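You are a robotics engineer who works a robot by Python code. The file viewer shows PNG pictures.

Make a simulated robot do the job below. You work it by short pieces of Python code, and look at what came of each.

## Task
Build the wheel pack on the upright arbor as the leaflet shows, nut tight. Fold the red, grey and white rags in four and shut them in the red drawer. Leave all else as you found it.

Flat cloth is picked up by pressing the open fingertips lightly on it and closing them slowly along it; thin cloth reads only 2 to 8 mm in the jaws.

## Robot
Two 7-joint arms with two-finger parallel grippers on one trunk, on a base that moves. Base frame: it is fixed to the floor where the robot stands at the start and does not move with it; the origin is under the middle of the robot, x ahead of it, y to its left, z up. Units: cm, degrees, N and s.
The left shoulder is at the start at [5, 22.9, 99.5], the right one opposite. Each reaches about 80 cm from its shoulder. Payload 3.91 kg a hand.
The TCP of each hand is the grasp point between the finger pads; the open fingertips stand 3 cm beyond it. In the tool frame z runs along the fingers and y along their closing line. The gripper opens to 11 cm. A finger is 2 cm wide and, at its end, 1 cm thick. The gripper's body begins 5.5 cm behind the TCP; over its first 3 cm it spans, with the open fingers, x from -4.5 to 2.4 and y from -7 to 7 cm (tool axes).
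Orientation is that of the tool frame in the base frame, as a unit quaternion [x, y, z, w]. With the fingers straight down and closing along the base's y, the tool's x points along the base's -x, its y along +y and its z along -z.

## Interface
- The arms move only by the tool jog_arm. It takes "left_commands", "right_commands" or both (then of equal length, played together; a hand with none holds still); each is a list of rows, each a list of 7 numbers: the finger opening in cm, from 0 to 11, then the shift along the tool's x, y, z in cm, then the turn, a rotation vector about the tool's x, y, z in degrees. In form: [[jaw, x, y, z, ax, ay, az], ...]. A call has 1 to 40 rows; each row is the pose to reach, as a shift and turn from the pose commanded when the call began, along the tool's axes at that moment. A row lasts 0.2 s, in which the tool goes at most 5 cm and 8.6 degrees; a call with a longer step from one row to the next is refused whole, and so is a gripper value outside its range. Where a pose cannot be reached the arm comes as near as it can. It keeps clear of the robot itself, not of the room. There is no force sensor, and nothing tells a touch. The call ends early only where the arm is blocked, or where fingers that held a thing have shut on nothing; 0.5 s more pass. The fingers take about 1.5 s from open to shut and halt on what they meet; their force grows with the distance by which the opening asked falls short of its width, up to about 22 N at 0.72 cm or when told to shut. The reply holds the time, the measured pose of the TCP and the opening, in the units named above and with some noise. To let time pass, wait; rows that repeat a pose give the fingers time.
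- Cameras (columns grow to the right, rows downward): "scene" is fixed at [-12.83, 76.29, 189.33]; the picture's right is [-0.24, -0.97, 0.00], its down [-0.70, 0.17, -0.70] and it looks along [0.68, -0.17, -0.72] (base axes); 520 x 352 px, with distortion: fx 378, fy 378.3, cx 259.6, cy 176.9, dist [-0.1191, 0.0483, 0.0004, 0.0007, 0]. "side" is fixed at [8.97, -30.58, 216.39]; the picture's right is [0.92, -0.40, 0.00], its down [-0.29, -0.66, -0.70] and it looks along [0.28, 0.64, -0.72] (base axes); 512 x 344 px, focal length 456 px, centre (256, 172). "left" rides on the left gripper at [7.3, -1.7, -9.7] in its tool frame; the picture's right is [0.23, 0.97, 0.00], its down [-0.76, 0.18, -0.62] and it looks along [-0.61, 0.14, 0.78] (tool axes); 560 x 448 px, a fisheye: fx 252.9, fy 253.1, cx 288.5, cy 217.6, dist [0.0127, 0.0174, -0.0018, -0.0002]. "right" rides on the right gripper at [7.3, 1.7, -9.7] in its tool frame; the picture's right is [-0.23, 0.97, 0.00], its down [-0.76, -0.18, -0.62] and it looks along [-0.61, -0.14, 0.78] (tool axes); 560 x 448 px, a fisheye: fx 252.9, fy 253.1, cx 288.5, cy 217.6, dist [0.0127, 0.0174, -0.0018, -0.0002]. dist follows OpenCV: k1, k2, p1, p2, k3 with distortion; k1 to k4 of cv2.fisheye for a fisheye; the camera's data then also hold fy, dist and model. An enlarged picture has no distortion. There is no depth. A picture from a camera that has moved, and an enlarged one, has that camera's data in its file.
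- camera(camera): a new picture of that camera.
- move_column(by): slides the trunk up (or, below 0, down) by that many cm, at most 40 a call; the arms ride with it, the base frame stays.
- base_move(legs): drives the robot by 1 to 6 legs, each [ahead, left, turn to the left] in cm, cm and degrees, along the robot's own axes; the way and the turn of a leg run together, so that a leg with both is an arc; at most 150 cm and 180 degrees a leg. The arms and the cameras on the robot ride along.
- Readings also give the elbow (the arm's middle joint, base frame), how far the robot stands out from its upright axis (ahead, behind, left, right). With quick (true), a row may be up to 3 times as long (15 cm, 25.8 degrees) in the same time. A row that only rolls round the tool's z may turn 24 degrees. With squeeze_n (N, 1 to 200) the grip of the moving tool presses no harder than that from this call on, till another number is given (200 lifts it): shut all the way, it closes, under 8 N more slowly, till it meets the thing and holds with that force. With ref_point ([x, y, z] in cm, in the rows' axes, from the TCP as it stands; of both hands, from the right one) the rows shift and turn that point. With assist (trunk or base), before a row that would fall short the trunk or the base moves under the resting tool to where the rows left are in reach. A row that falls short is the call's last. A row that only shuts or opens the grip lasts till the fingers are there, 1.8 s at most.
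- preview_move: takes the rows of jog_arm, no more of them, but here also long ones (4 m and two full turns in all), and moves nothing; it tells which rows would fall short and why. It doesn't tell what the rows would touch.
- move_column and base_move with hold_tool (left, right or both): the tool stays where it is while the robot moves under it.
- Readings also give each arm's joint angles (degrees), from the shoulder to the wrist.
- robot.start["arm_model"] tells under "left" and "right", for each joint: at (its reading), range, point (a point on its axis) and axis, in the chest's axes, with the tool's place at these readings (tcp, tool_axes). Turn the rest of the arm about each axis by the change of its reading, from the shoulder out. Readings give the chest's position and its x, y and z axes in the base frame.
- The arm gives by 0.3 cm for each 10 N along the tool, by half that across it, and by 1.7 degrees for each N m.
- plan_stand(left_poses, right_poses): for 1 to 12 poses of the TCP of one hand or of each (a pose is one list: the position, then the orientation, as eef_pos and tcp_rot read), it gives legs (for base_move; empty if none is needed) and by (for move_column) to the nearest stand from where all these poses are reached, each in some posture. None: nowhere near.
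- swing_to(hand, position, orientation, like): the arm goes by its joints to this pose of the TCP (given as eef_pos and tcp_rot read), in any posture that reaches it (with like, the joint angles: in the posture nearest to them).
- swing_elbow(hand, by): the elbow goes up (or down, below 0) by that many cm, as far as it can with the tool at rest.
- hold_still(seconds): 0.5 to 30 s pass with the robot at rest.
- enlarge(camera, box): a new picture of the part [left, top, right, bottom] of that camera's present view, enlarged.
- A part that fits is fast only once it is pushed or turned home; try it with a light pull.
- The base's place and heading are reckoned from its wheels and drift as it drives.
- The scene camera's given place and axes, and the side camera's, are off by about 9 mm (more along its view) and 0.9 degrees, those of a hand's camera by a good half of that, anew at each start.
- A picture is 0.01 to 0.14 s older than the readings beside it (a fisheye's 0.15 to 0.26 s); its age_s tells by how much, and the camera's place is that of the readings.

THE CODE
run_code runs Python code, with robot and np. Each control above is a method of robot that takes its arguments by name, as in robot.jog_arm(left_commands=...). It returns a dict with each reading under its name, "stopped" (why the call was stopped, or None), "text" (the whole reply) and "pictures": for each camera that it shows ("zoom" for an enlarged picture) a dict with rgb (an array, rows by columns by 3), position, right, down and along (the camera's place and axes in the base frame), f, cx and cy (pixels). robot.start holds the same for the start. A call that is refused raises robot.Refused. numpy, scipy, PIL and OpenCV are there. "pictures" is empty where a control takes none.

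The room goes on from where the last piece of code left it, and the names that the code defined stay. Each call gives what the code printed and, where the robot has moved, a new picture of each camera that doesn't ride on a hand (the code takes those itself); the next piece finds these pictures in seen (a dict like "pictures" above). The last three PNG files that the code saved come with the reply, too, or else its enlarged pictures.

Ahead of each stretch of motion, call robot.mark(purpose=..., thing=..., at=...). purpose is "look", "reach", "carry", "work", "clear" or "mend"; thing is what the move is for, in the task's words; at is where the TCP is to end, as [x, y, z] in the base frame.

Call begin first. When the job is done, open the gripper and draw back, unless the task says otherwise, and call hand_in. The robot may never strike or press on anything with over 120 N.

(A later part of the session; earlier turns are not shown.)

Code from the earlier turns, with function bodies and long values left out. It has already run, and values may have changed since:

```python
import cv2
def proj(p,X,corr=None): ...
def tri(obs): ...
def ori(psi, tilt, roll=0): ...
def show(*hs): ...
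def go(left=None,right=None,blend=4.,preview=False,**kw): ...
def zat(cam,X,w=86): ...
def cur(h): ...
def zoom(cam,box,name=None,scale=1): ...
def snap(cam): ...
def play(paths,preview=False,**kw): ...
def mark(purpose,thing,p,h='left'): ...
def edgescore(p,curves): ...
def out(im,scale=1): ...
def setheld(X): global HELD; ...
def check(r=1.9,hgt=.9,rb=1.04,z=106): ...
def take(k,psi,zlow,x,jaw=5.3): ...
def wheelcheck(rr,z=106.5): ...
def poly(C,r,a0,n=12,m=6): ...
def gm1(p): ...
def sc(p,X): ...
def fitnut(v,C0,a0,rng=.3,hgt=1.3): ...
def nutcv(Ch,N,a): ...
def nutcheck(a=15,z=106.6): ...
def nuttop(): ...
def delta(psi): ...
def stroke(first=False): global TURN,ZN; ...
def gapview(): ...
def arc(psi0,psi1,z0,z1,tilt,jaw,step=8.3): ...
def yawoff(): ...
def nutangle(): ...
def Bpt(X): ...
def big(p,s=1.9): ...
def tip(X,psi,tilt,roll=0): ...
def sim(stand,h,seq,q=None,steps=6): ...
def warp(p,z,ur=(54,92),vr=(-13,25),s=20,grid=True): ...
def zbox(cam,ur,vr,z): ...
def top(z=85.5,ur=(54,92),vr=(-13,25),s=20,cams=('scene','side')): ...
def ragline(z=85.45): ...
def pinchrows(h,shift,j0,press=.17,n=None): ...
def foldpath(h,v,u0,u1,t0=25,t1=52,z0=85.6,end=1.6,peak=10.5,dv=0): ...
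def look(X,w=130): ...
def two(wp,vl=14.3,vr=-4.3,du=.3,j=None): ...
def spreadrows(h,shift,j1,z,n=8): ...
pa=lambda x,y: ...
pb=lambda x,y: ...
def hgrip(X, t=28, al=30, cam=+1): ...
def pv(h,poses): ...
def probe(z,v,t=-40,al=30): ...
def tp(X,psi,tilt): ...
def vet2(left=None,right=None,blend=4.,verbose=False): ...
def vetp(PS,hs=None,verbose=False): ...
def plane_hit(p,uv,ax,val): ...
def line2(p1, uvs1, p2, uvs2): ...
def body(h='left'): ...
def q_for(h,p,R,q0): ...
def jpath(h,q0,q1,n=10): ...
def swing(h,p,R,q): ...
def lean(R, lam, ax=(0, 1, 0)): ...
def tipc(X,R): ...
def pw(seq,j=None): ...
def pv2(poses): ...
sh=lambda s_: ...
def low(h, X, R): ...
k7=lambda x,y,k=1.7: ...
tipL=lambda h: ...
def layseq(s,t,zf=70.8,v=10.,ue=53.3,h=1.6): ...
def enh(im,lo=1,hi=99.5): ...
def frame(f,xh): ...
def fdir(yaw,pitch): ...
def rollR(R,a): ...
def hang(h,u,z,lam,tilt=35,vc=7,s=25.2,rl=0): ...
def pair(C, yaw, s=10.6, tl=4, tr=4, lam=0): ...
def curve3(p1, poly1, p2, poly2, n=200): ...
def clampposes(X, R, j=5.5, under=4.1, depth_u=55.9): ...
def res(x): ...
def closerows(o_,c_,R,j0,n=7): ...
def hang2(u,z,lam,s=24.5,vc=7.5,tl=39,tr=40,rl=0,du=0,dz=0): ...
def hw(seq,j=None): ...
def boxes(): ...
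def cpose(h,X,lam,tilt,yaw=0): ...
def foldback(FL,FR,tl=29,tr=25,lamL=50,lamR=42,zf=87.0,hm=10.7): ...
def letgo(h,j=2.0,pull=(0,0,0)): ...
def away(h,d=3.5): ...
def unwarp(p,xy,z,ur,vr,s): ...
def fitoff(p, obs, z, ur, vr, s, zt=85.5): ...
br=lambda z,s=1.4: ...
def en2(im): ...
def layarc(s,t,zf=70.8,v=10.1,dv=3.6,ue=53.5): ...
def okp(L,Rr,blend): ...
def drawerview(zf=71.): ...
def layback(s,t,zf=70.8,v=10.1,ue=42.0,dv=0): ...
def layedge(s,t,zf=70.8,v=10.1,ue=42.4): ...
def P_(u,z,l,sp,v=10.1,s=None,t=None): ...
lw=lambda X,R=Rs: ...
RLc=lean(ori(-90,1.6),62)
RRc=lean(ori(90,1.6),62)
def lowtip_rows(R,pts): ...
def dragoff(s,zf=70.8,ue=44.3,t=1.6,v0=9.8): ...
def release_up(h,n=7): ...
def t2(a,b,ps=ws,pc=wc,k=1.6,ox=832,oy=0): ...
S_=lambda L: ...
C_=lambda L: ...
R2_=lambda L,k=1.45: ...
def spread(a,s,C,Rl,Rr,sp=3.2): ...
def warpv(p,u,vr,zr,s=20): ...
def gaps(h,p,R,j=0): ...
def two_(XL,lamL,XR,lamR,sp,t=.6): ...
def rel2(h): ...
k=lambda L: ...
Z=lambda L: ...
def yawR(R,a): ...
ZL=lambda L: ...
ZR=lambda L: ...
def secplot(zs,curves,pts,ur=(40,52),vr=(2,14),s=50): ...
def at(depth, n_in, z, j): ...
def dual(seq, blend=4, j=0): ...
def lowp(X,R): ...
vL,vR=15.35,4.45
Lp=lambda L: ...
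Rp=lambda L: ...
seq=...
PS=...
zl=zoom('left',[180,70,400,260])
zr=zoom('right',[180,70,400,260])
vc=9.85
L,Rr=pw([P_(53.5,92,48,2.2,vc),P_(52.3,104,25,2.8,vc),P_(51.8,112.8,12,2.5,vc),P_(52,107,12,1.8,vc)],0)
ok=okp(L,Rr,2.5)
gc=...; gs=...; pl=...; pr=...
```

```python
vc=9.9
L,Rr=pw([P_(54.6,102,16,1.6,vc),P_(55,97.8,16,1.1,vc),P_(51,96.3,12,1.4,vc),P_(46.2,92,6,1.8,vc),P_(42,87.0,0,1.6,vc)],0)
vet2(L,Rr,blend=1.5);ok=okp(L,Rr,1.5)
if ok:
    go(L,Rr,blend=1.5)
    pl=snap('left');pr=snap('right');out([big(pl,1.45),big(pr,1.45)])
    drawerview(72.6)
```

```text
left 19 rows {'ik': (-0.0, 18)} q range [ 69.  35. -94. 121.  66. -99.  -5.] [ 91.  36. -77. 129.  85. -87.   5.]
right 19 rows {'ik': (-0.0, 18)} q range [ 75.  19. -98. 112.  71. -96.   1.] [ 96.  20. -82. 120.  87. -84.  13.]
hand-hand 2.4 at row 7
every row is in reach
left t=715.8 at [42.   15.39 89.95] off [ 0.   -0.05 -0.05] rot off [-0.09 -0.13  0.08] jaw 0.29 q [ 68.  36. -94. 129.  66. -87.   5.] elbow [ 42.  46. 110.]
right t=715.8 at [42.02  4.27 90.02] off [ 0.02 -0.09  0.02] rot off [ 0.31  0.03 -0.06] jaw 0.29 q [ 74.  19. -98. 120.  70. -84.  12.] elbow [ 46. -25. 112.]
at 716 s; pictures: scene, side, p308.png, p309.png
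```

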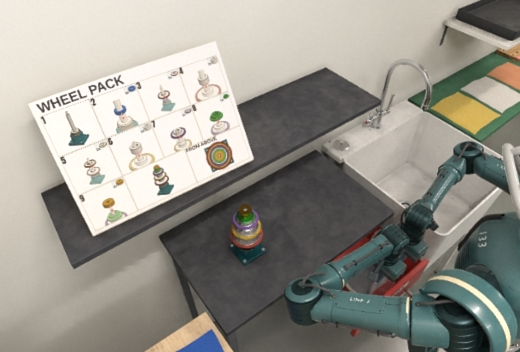

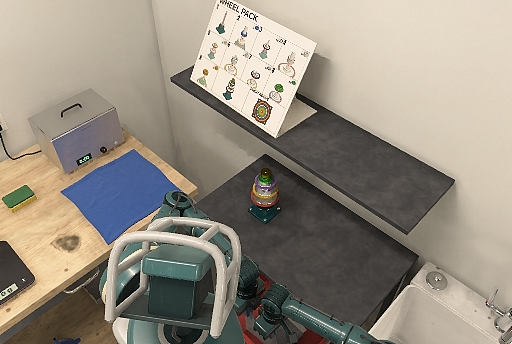

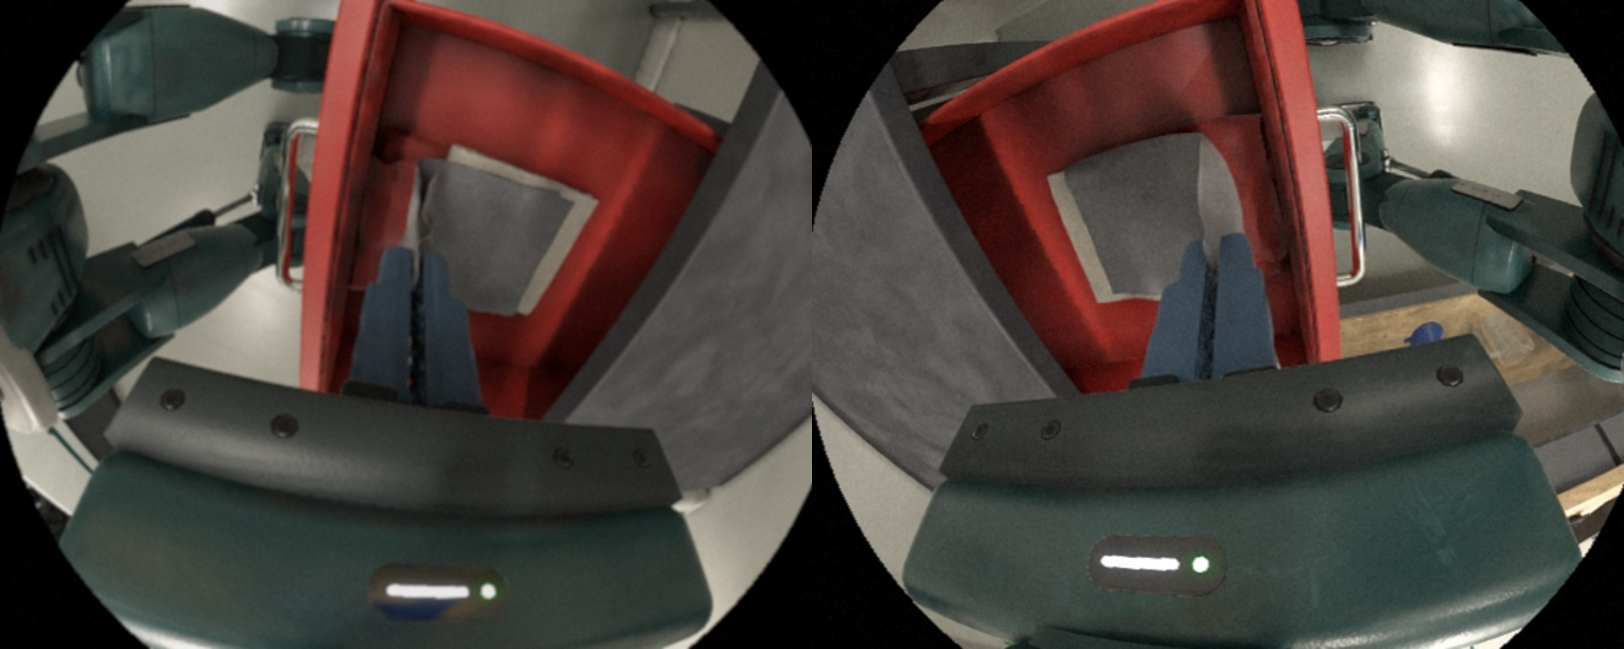

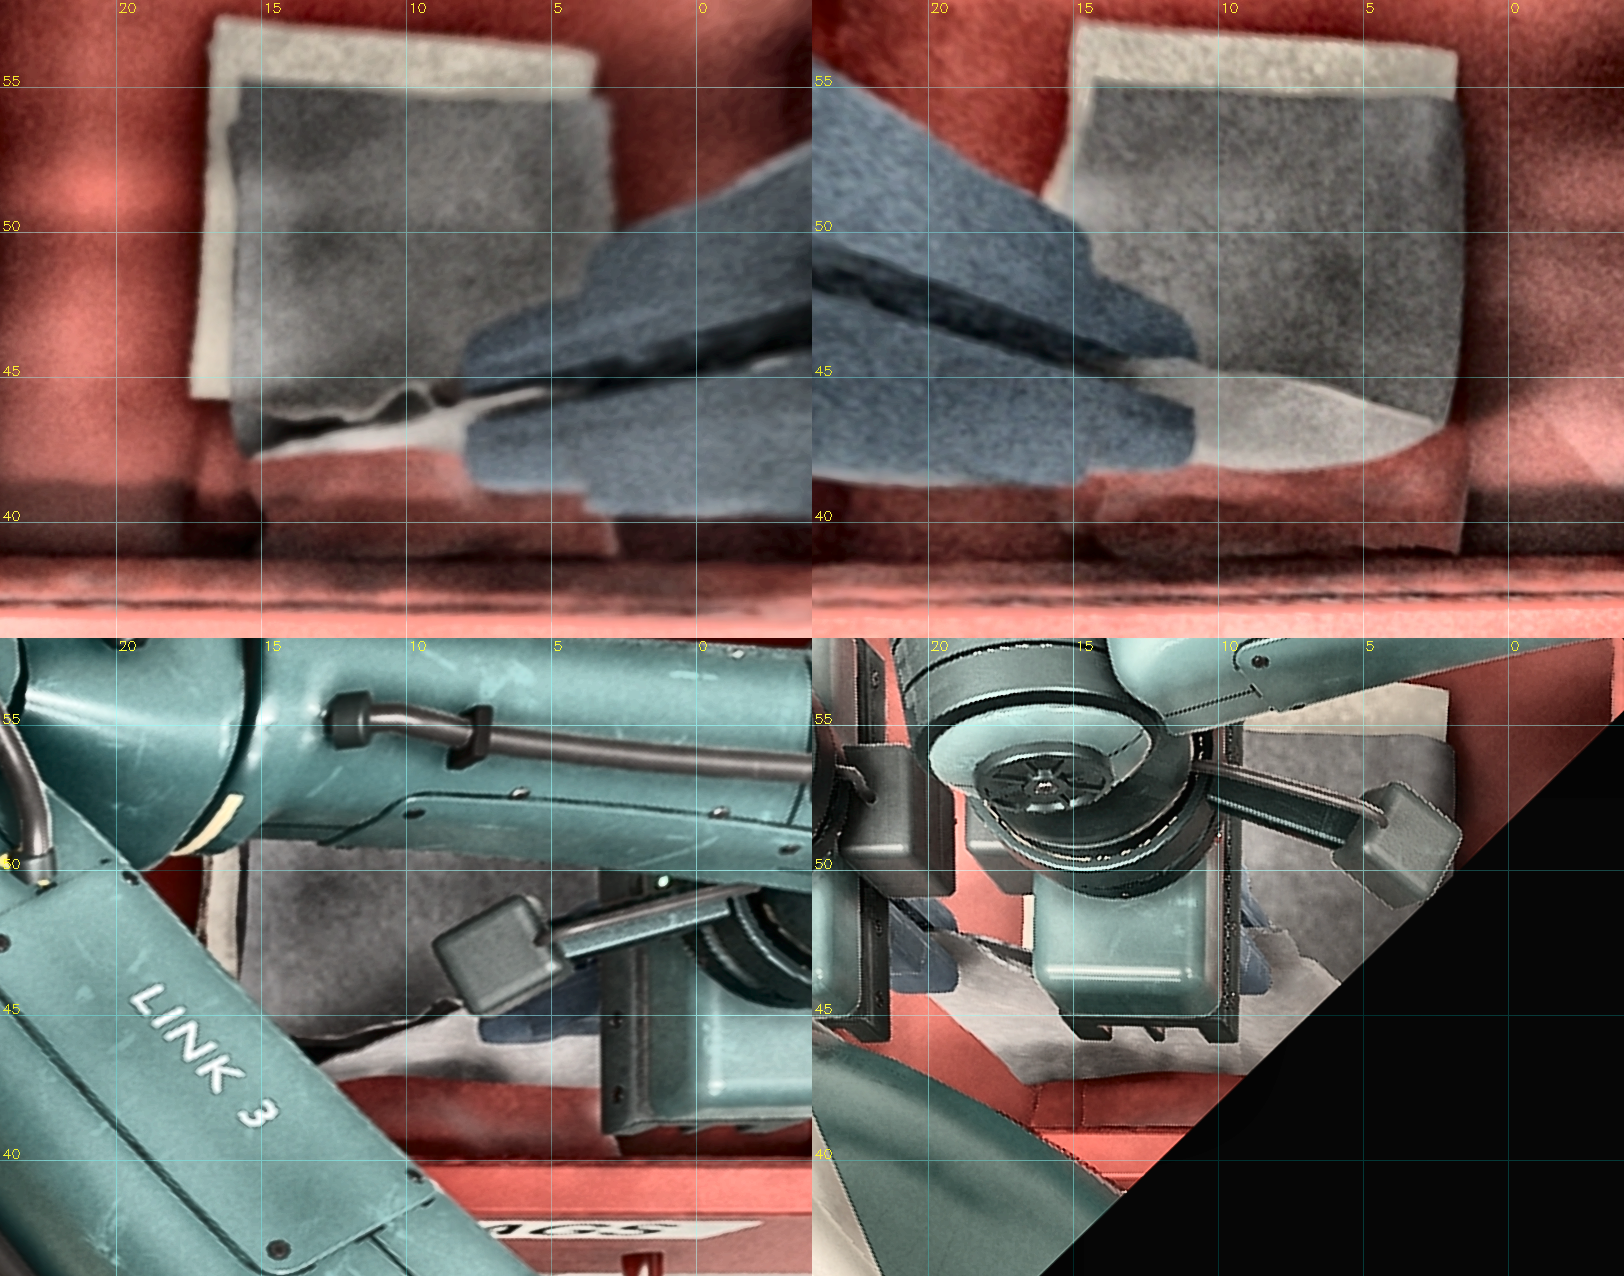

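```python
EL,e1=tri([(pl,(574/1.45,199/1.45)),(pr,((1113-812)/1.45,291/1.45))]);ER,e2=tri([(pl,(515/1.45,314/1.45)),(pr,((1064-812)/1.45,171/1.45))]);print(EL,e1,ER,e2)
XL=np.array([52.7,14.5,74.1]);XR=np.array([52.2,3.75,74.1])
seq=[two_((45.6,15.1,84.6),8,(45.5,4.25,84.6),8,1.8),two_((49.6,14.8,80.3),19,(49.3,4.0,80.3),19,1.8),two_((52.0,14.55,76.3),27,(51.5,3.8,76.3),27,1.4),two_(XL,30,XR,30,1.0)]
L=[a for a,b in seq];Rr=[b for a,b in seq]
print(gaps('left',*L[-1][:2]),gaps('right',*Rr[-1][:2]))
vet2(L,Rr,blend=2);ok=okp(L,Rr,2)
```

```text
[56.34 15.42 70.29] [0.04 0.04] [55.54  2.26 70.8 ] [0.07 0.07]
{'table': np.float64(3.3), 'front': np.float64(3.0), 'sideL': np.float64(2.4), 'sideR': np.float64(15.1)} {'table': np.float64(3.8), 'front': np.float64(2.5), 'sideL': np.float64(16.9), 'sideR': np.float64(1.3)}
left 13 rows {'ik': (-0.0, 12), 'table': (3.3, 12), 'front': (3.0, 12), 'sideL': (2.4, 12)} q range [  57.   29. -108.  108.   18.  -86.    5.] [ 68.  36. -94. 128.  64. -74.  12.]
right 13 rows {'ik': (-0.0, 12), 'table': (3.8, 12), 'front': (2.5, 12), 'sideR': (1.3, 12)} q range [  65.   14. -116.  103.   25.  -84.   12.] [ 74.  19. -99. 119.  68. -75.  21.]
hand-hand 1.7 at row 7
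every row is in reach
at 716 s; pictures: scene, side
```

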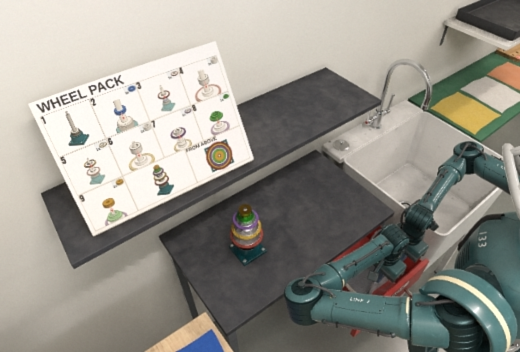

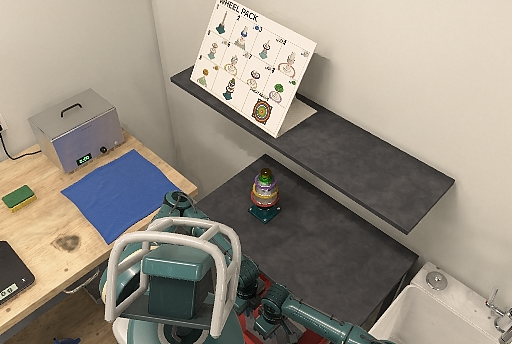

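```python
XL=np.array([52.7,14.6,74.1]);XR=np.array([52.15,3.85,74.1])
seq[-1]=two_(XL,28,XR,28,1.0);seq[-2]=two_((52.0,14.65,76.3),26,(51.5,3.9,76.3),26,1.4)
L=[a for a,b in seq];Rr=[b for a,b in seq]
mark('work','grey rag',L[-1][0],'left')
go(L,Rr,blend=2)
pl=snap('left');pr=snap('right');out([big(pl,1.5),big(pr,1.5)])
drawerview(73.2)
```

```text
left t=719.2 at [51.38 14.65 76.76] off [0.09 0.02 0.01] rot off [ 0.03  0.24 -0.13] jaw 0.29 q [  58.   29. -107.  108.   22.  -73.   10.] elbow [ 41.  43. 104.]
right t=719.2 at [50.69  3.79 76.73] off [-0.06 -0.03 -0.02] rot off [-0.14 -0.05 -0.14] jaw 0.29 q [  65.   14. -115.  102.   28.  -74.   20.] elbow [ 45. -22. 106.]
at 719 s; pictures: scene, side, p310.png, p311.png
```

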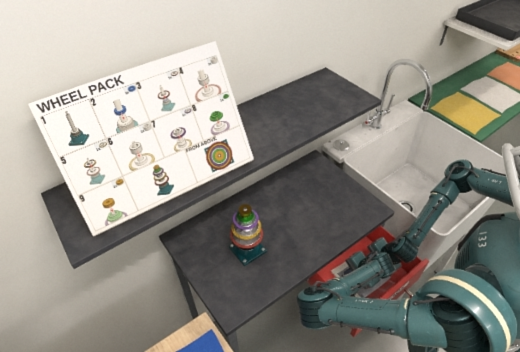

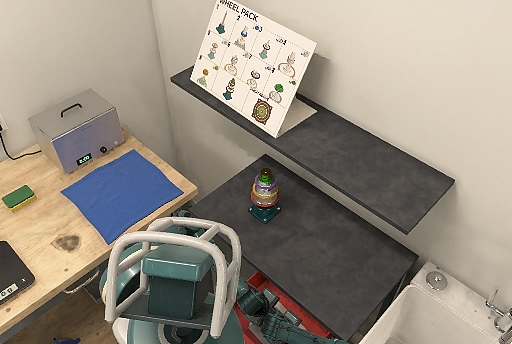

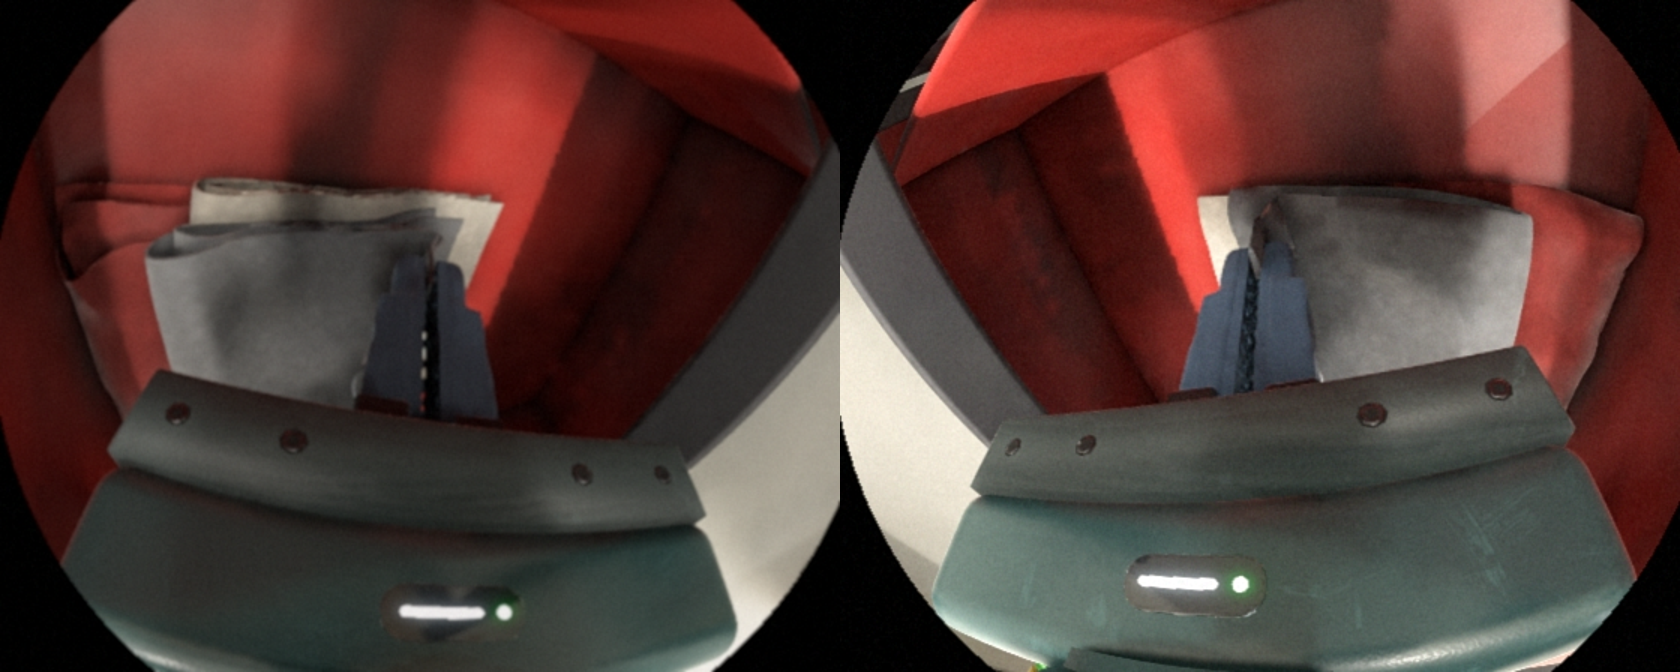

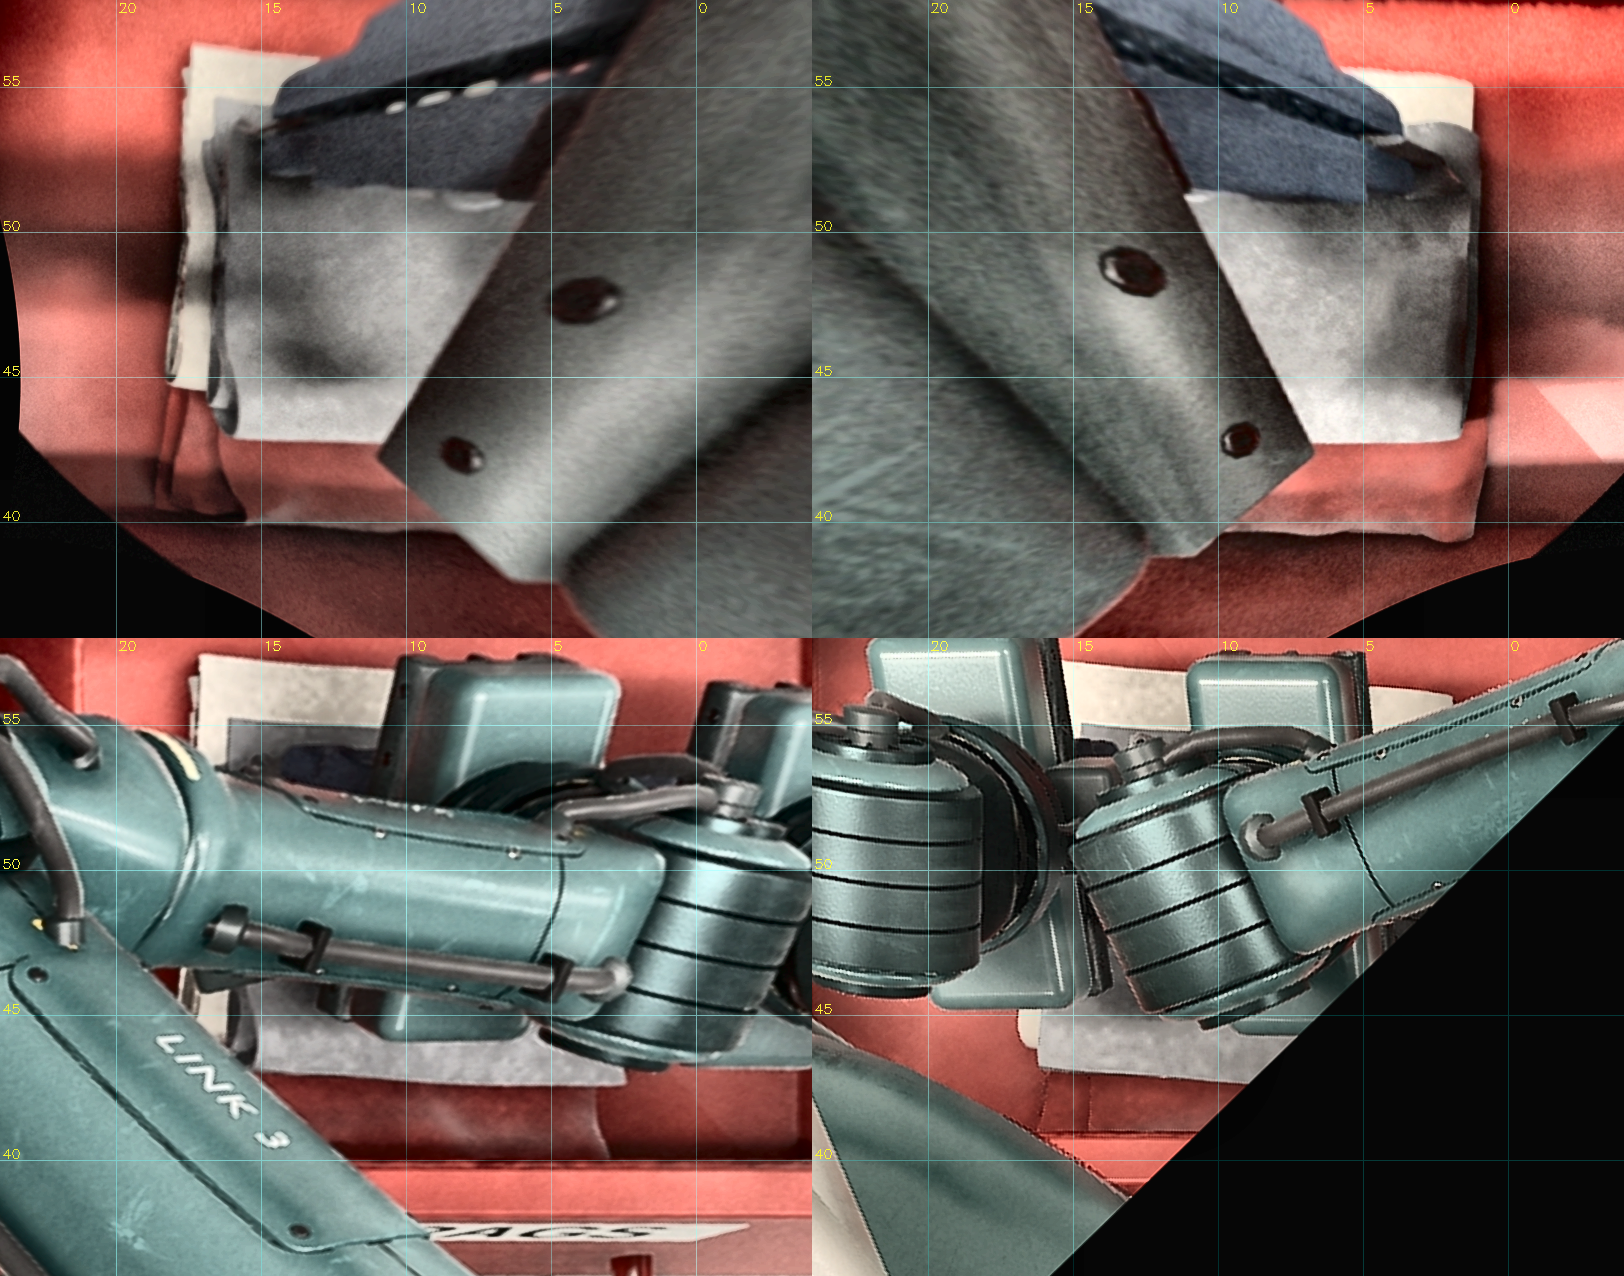

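```python
def rel3(h,b):
    p,R=cur(h);o=[(p+[-b,0,.15],R,0)]
    for du,dz,j in((0,.5,1.2),(-.05,1.0,2.3),(-.1,1.7,3.2),(-.25,2.7,3.8),(-.5,4.1,3.8),(-1.0,6,3.8),(-1.7,8.2,3.8),(-2.5,10.5,3.8),(-3.2,12.6,3.8),(-3.6,14,3.8)):
        o.append((p+[du-b,0,dz],R,j))
    return o
PS={'left':rel3('left',.3),'right':rel3('right',.5)}
vetp(PS)
mark('clear','grey rag',PS['left'][-1][0],'left')
play(PS);show('left','right')
pl=snap('left');pr=snap('right')
out([big(pl,1.5),big(pr,1.5)])
zl=zoom('left',[110,50,330,230]);zr=zoom('right',[230,50,450,230]);out([en2(big(zl,1.45)),en2(big(zr,1.45))])
```

```text
left 11 rows {'ik': (-0.0, 10), 'table': (3.2, 0), 'table.f': (2.5, 6), 'front': (3.2, 0), 'sideL': (2.7, 0)} q range [  57.   29. -107.  108.   21.  -93.   11.] [ 68.  33. -99. 132.  35. -74.  13.]
right 11 rows {'ik': (-0.0, 10), 'table.f': (3.2, 6), 'front': (2.5, 0), 'sideR': (1.7, 0)} q range [  65.   15. -115.  103.   28.  -93.   20.] [  76.   17. -105.  125.   42.  -75.   23.]
hand-hand 1.8 at row 2
left t=721.8 at [47.47 14.66 90.8 ] off [0.08 0.03 0.05] rot off [-0.03 -0.07 -0.14] jaw 3.84 q [ 68.  33. -99. 132.  35. -93.  12.] elbow [ 42.  45. 109.]
right t=721.8 at [46.65  3.78 90.79] off [ 0.01 -0.04  0.04] rot off [-0.11 -0.16 -0.03] jaw 3.77 q [  77.   16. -106.  126.   42.  -92.   23.] elbow [ 47. -23. 113.]
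at 722 s; pictures: scene, side, p312.png, p313.png
```

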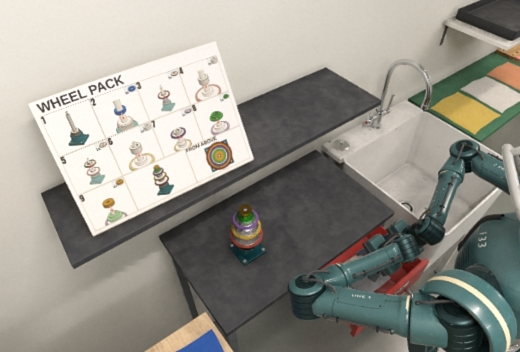

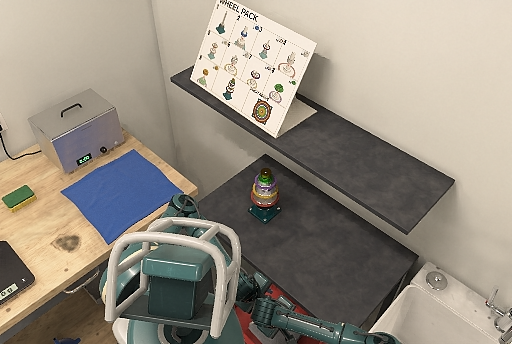

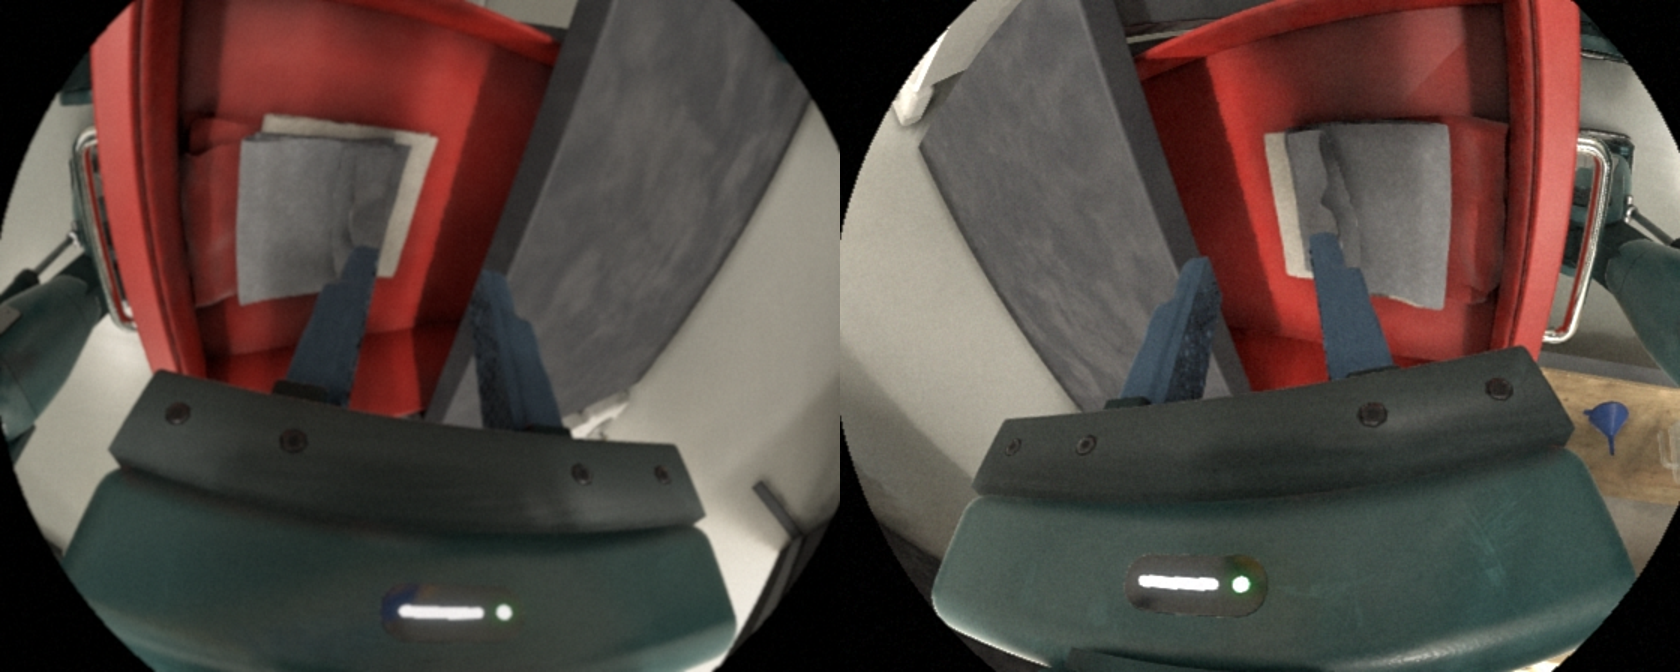

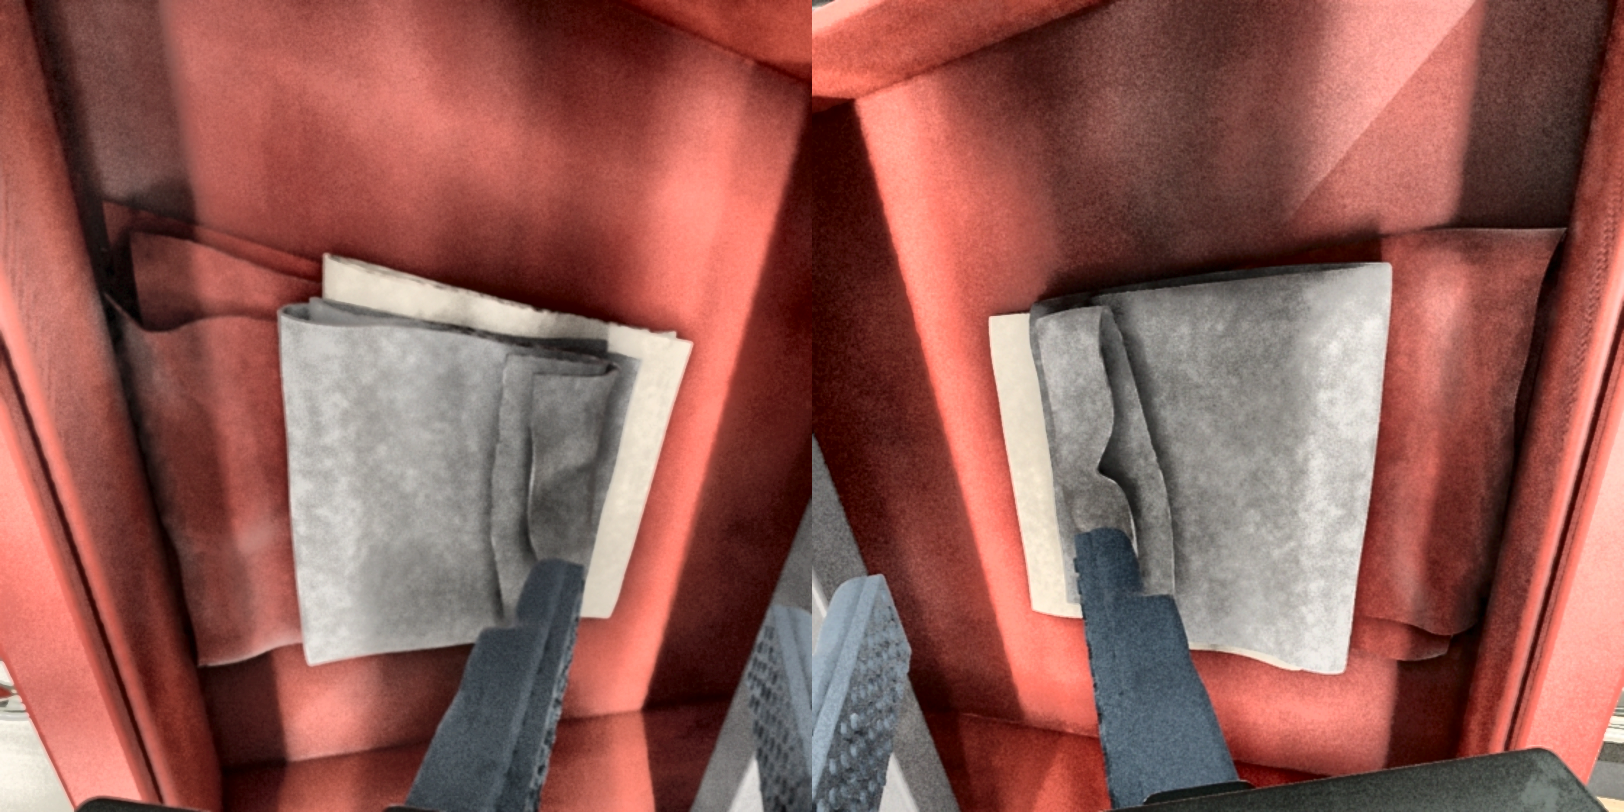

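```python
zl=zoom('left',[150,75,290,215]);zr=zoom('right',[280,65,420,205]);out([en2(big(zl,1.5)),en2(big(zr,1.5))])
out([en2(warp(zl,73.0,(39,59),(0,19),42)),en2(warp(zr,73.3,(39,59),(0,19),42))])
look((51,9,74),86)
```

```text
at 722 s; pictures: p314.png, p315.png, p316.png
```

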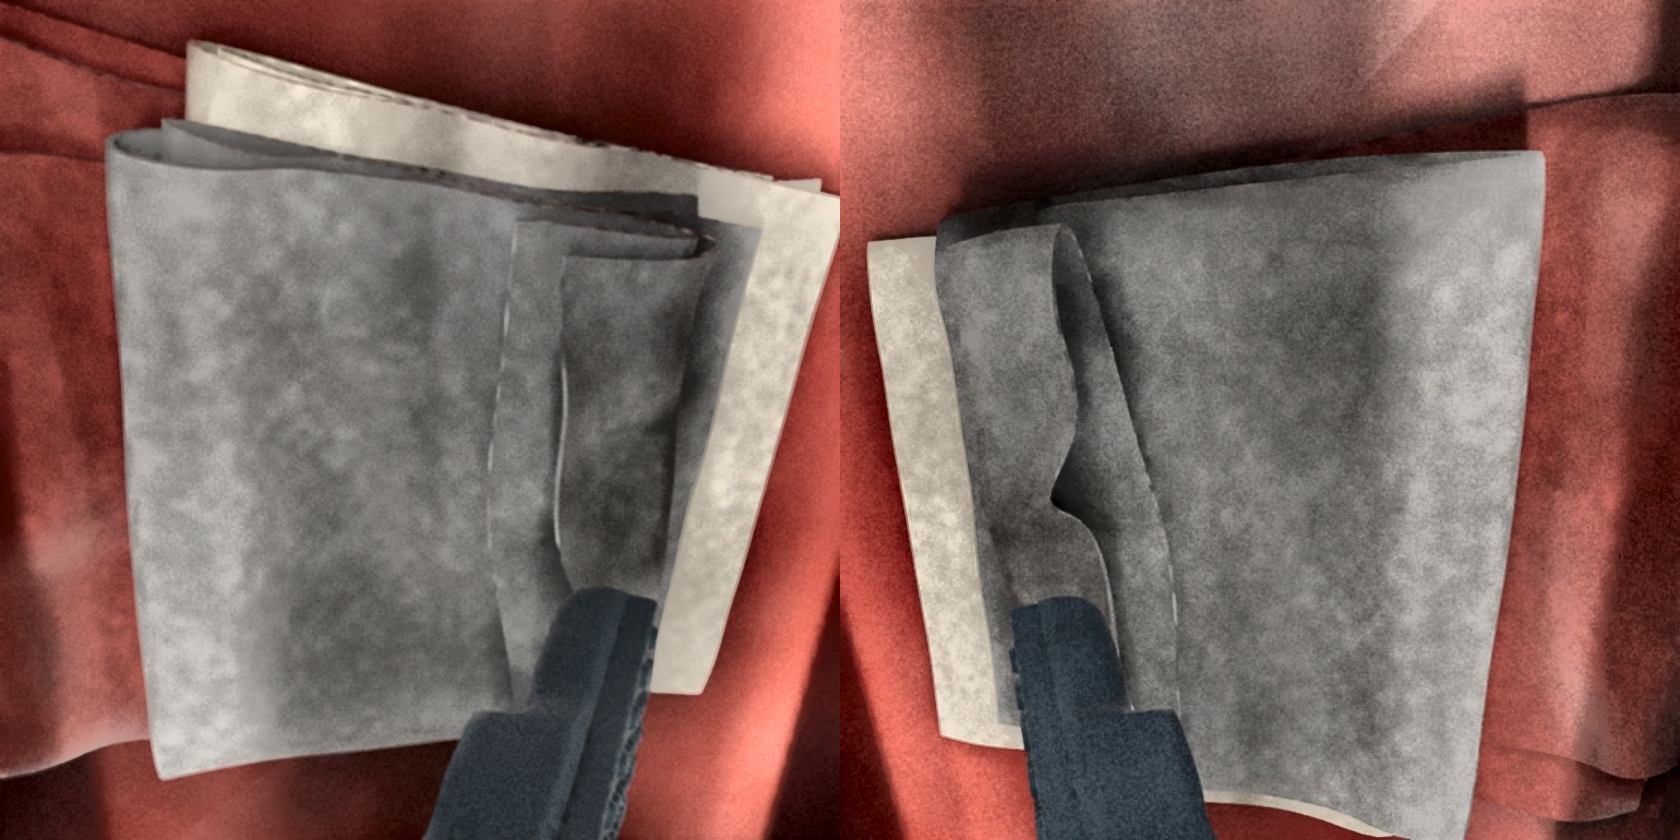

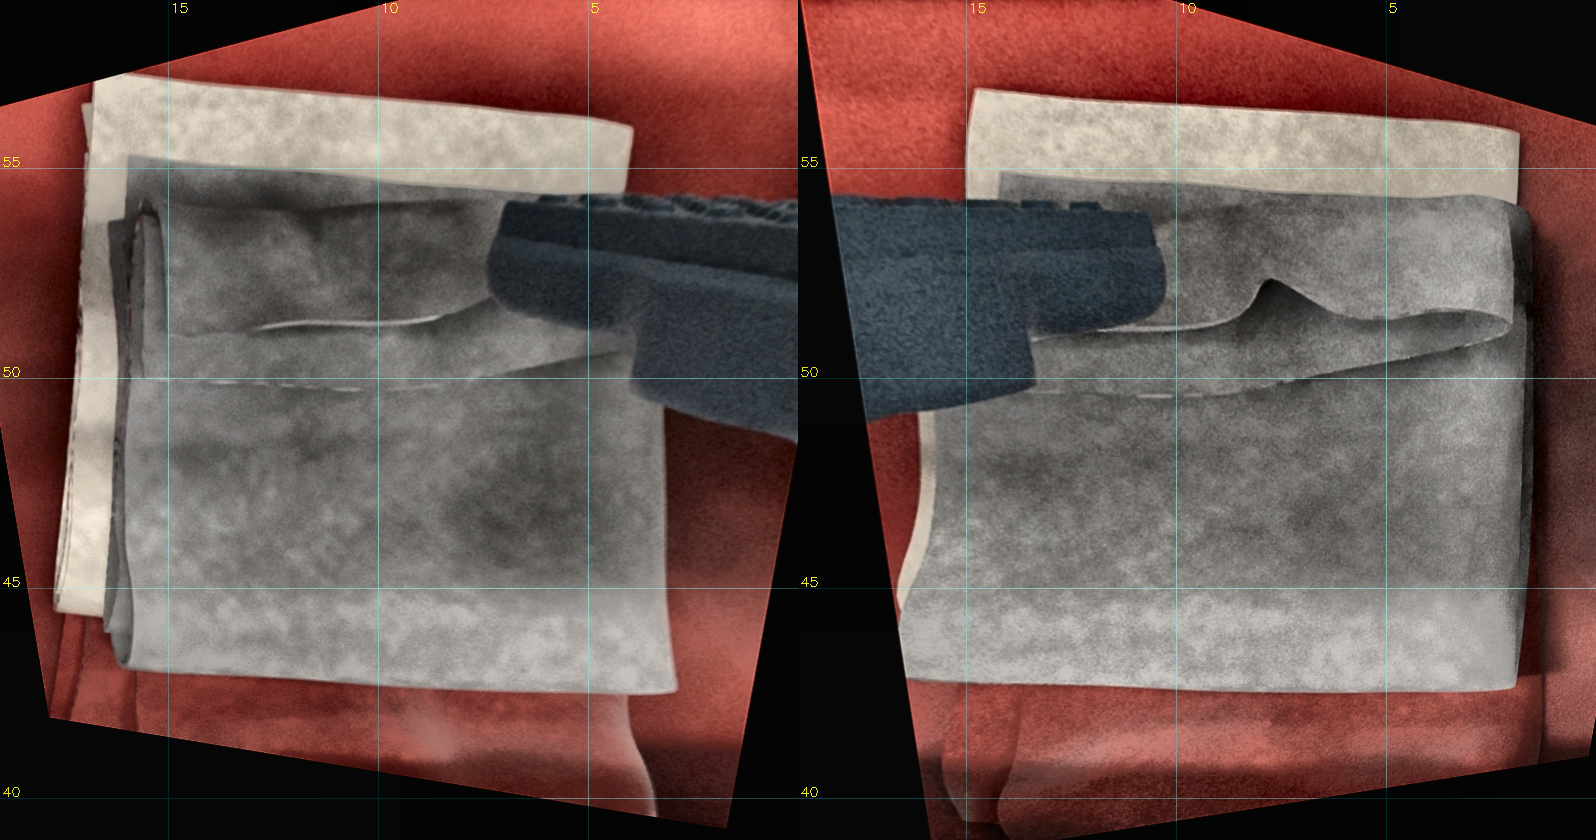

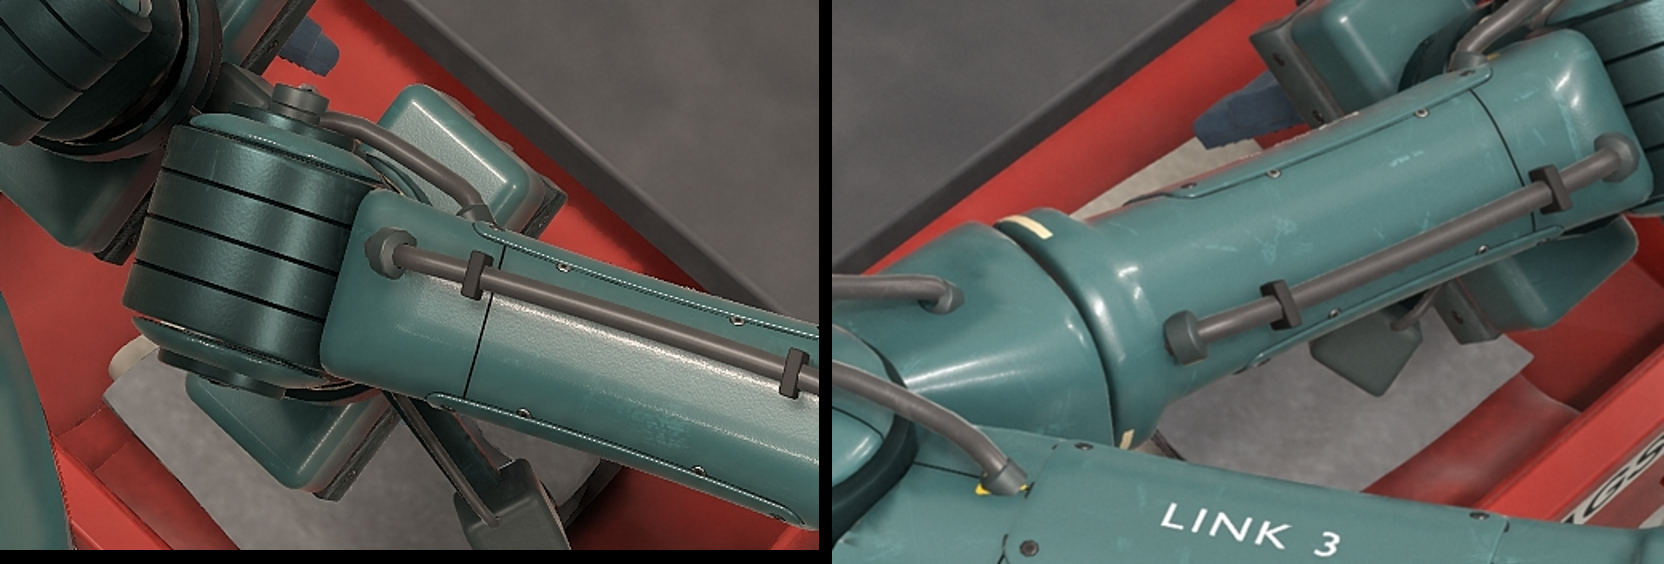

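```python
def patch(p,c,z,w=1.3,s=14,du=0):
    g=np.arange(-w,w,1/s);U,V_=np.meshgrid(c[0]+g+du,c[1]+g,indexing='ij')
    uv=proj(p,np.c_[U.ravel(),V_.ravel(),np.full(U.size,z)]).reshape(*U.shape,2).astype(np.float32)
    im=cv2.GaussianBlur(p['rgb'].astype(np.float32).mean(2),(0,0),1.3);a=cv2.remap(im,uv[...,0],uv[...,1],cv2.INTER_LINEAR)
    a=a-cv2.GaussianBlur(a,(0,0),6);return (a-a.mean())/a.std()
def ncc(p1,p2,c,w=1.3,zs=np.arange(70,75.5,.05)):
    best=max(((patch(p1,c,z,w)*patch(p2,c,z,w,du=du)).mean(),z,du) for du in(-.45,-.3,-.15,0,.15) for z in zs);return np.round(best,2)
for c in((44,5),(44,9),(44,13),(47.5,5),(47.5,9),(47.5,13.5),(49,6.5),(48.6,11)): print(c,ncc(zl,zr,c))
Lq=lambda x,y:(x/1.5,y/1.5);Rq=lambda x,y:((x-840)/1.5,y/1.5)
print('white far-right',tri([(zl,Lq(703,693)),(zr,Rq(868,242))]))
print('grey inner corner',tri([(zl,Lq(761,227)),(zr,Rq(999,724))]))
print('grey hinge right',tri([(zl,Lq(161,778)),(zr,Rq(1543,153))]))
gs=zat('side',(51,9,74),86)
print('white far-right side+R',tri([(gs,S_([(560,498)])[0]),(zr,Rq(868,242))]) if False else '')
```

```text
(44, 5) [ 0.85 72.75  0.15]
(44, 9) [ 0.87 70.    0.  ]
(44, 13) [ 0.95 73.25 -0.15]
(47.5, 5) [ 0.41 72.15  0.15]
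(47.5, 9) [ 0.78 72.    0.  ]
(47.5, 13.5) [ 0.7  72.55 -0.15]
(49, 6.5) [ 0.67 71.75  0.15]
(48.6, 11) [ 0.78 72.25  0.  ]
white far-right (array([57.34,  2.34, 70.78]), array([0.02, 0.02]))
grey inner corner (array([56.1 , 15.59, 71.38]), array([0.08, 0.08]))
grey hinge right (array([42.68,  2.23, 72.08]), array([0.07, 0.07]))
white far-right side+R
at 722 s; pictures: 1432_zoom.png
```

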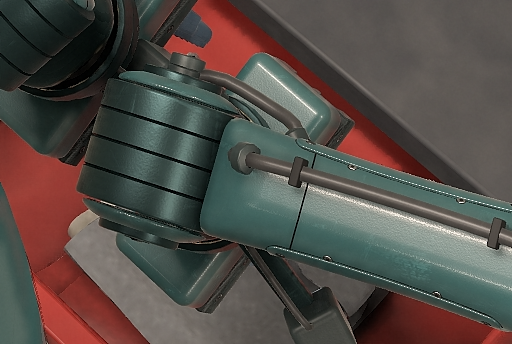

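```python
def nt(h,P,j,lam,t):
    R=lean(ori(-90 if h=='left' else 90,t),lam);return lowtip_rows(R,[(P,j)])[0]
gL=nt('left',(49.0,14.2,73.7),5.8,25,4.5);gR=nt('right',(49.8,4.9,73.5),4.8,25,3.5)
print(gaps('left',*gL),gaps('right',*gR))
L=[(gL[0]+[-1.5,0,5],gL[1],5.8,2.5),(*gL,1.3)];Rr=[(gR[0]+[-1.7,0,5],gR[1],4.8,2.5),(*gR,1.3)]
vet2(L,Rr,blend=2);ok=okp(L,Rr,2)
```

```text
{'table': np.float64(3.4), 'front': np.float64(3.5), 'sideL': np.float64(2.8), 'sideR': np.float64(15.6)} {'table': np.float64(3.1), 'front': np.float64(3.6), 'sideL': np.float64(16.3), 'sideR': np.float64(2.2)}
left 9 rows {'ik': (-0.0, 8), 'table': (3.4, 8), 'table.f': (2.7, 3), 'front': (3.5, 8), 'sideL': (2.8, 8)} q range [  57.   32. -106.  111.   24.  -91.    9.] [  67.   34. -100.  131.   34.  -70.   12.]
right 9 rows {'ik': (-0.0, 8), 'table': (3.1, 8), 'table.f': (3.2, 3), 'front': (3.6, 8), 'sideR': (2.2, 8)} q range [  66.   15. -114.  103.   31.  -91.   18.] [  76.   17. -107.  124.   41.  -71.   23.]
hand-hand 1.7 at row 5
every row is in reach
at 722 s; pictures: scene, side
```

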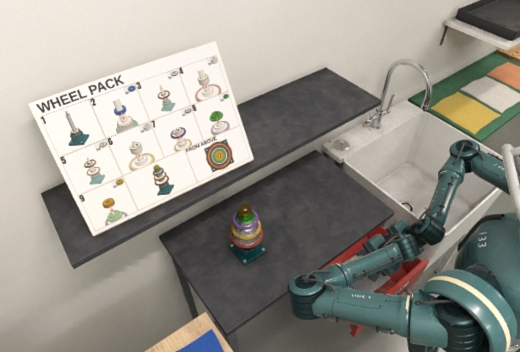

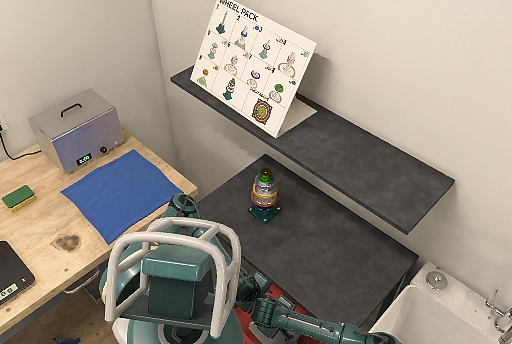

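```python
zl0,zr0=zl,zr
mark('mend','grey rag',gL[0],'left')
go(L,Rr,blend=2)
def close():
    global zl,zr
    zl=zoom('left',[195,95,375,255]);zr=zoom('right',[195,85,375,245]);out([en2(big(zl,1.5)),en2(big(zr,1.5))])
close()
```

```text
left t=724.0 at [50.44 14.39 77.6 ] off [ 0.08 -0.04 -0.03] rot off [-0.02  0.14 -0.12] jaw 5.64 q [  57.   32. -105.  111.   24.  -70.    8.] elbow [ 40.  44. 105.]
right t=724.0 at [50.73  4.66 77.24] off [ 0.02 -0.05  0.01] rot off [-0.13  0.15 -0.04] jaw 4.75 q [  66.   15. -114.  102.   31.  -71.   17.] elbow [ 45. -23. 106.]
at 724 s; pictures: scene, side, p317.png
```

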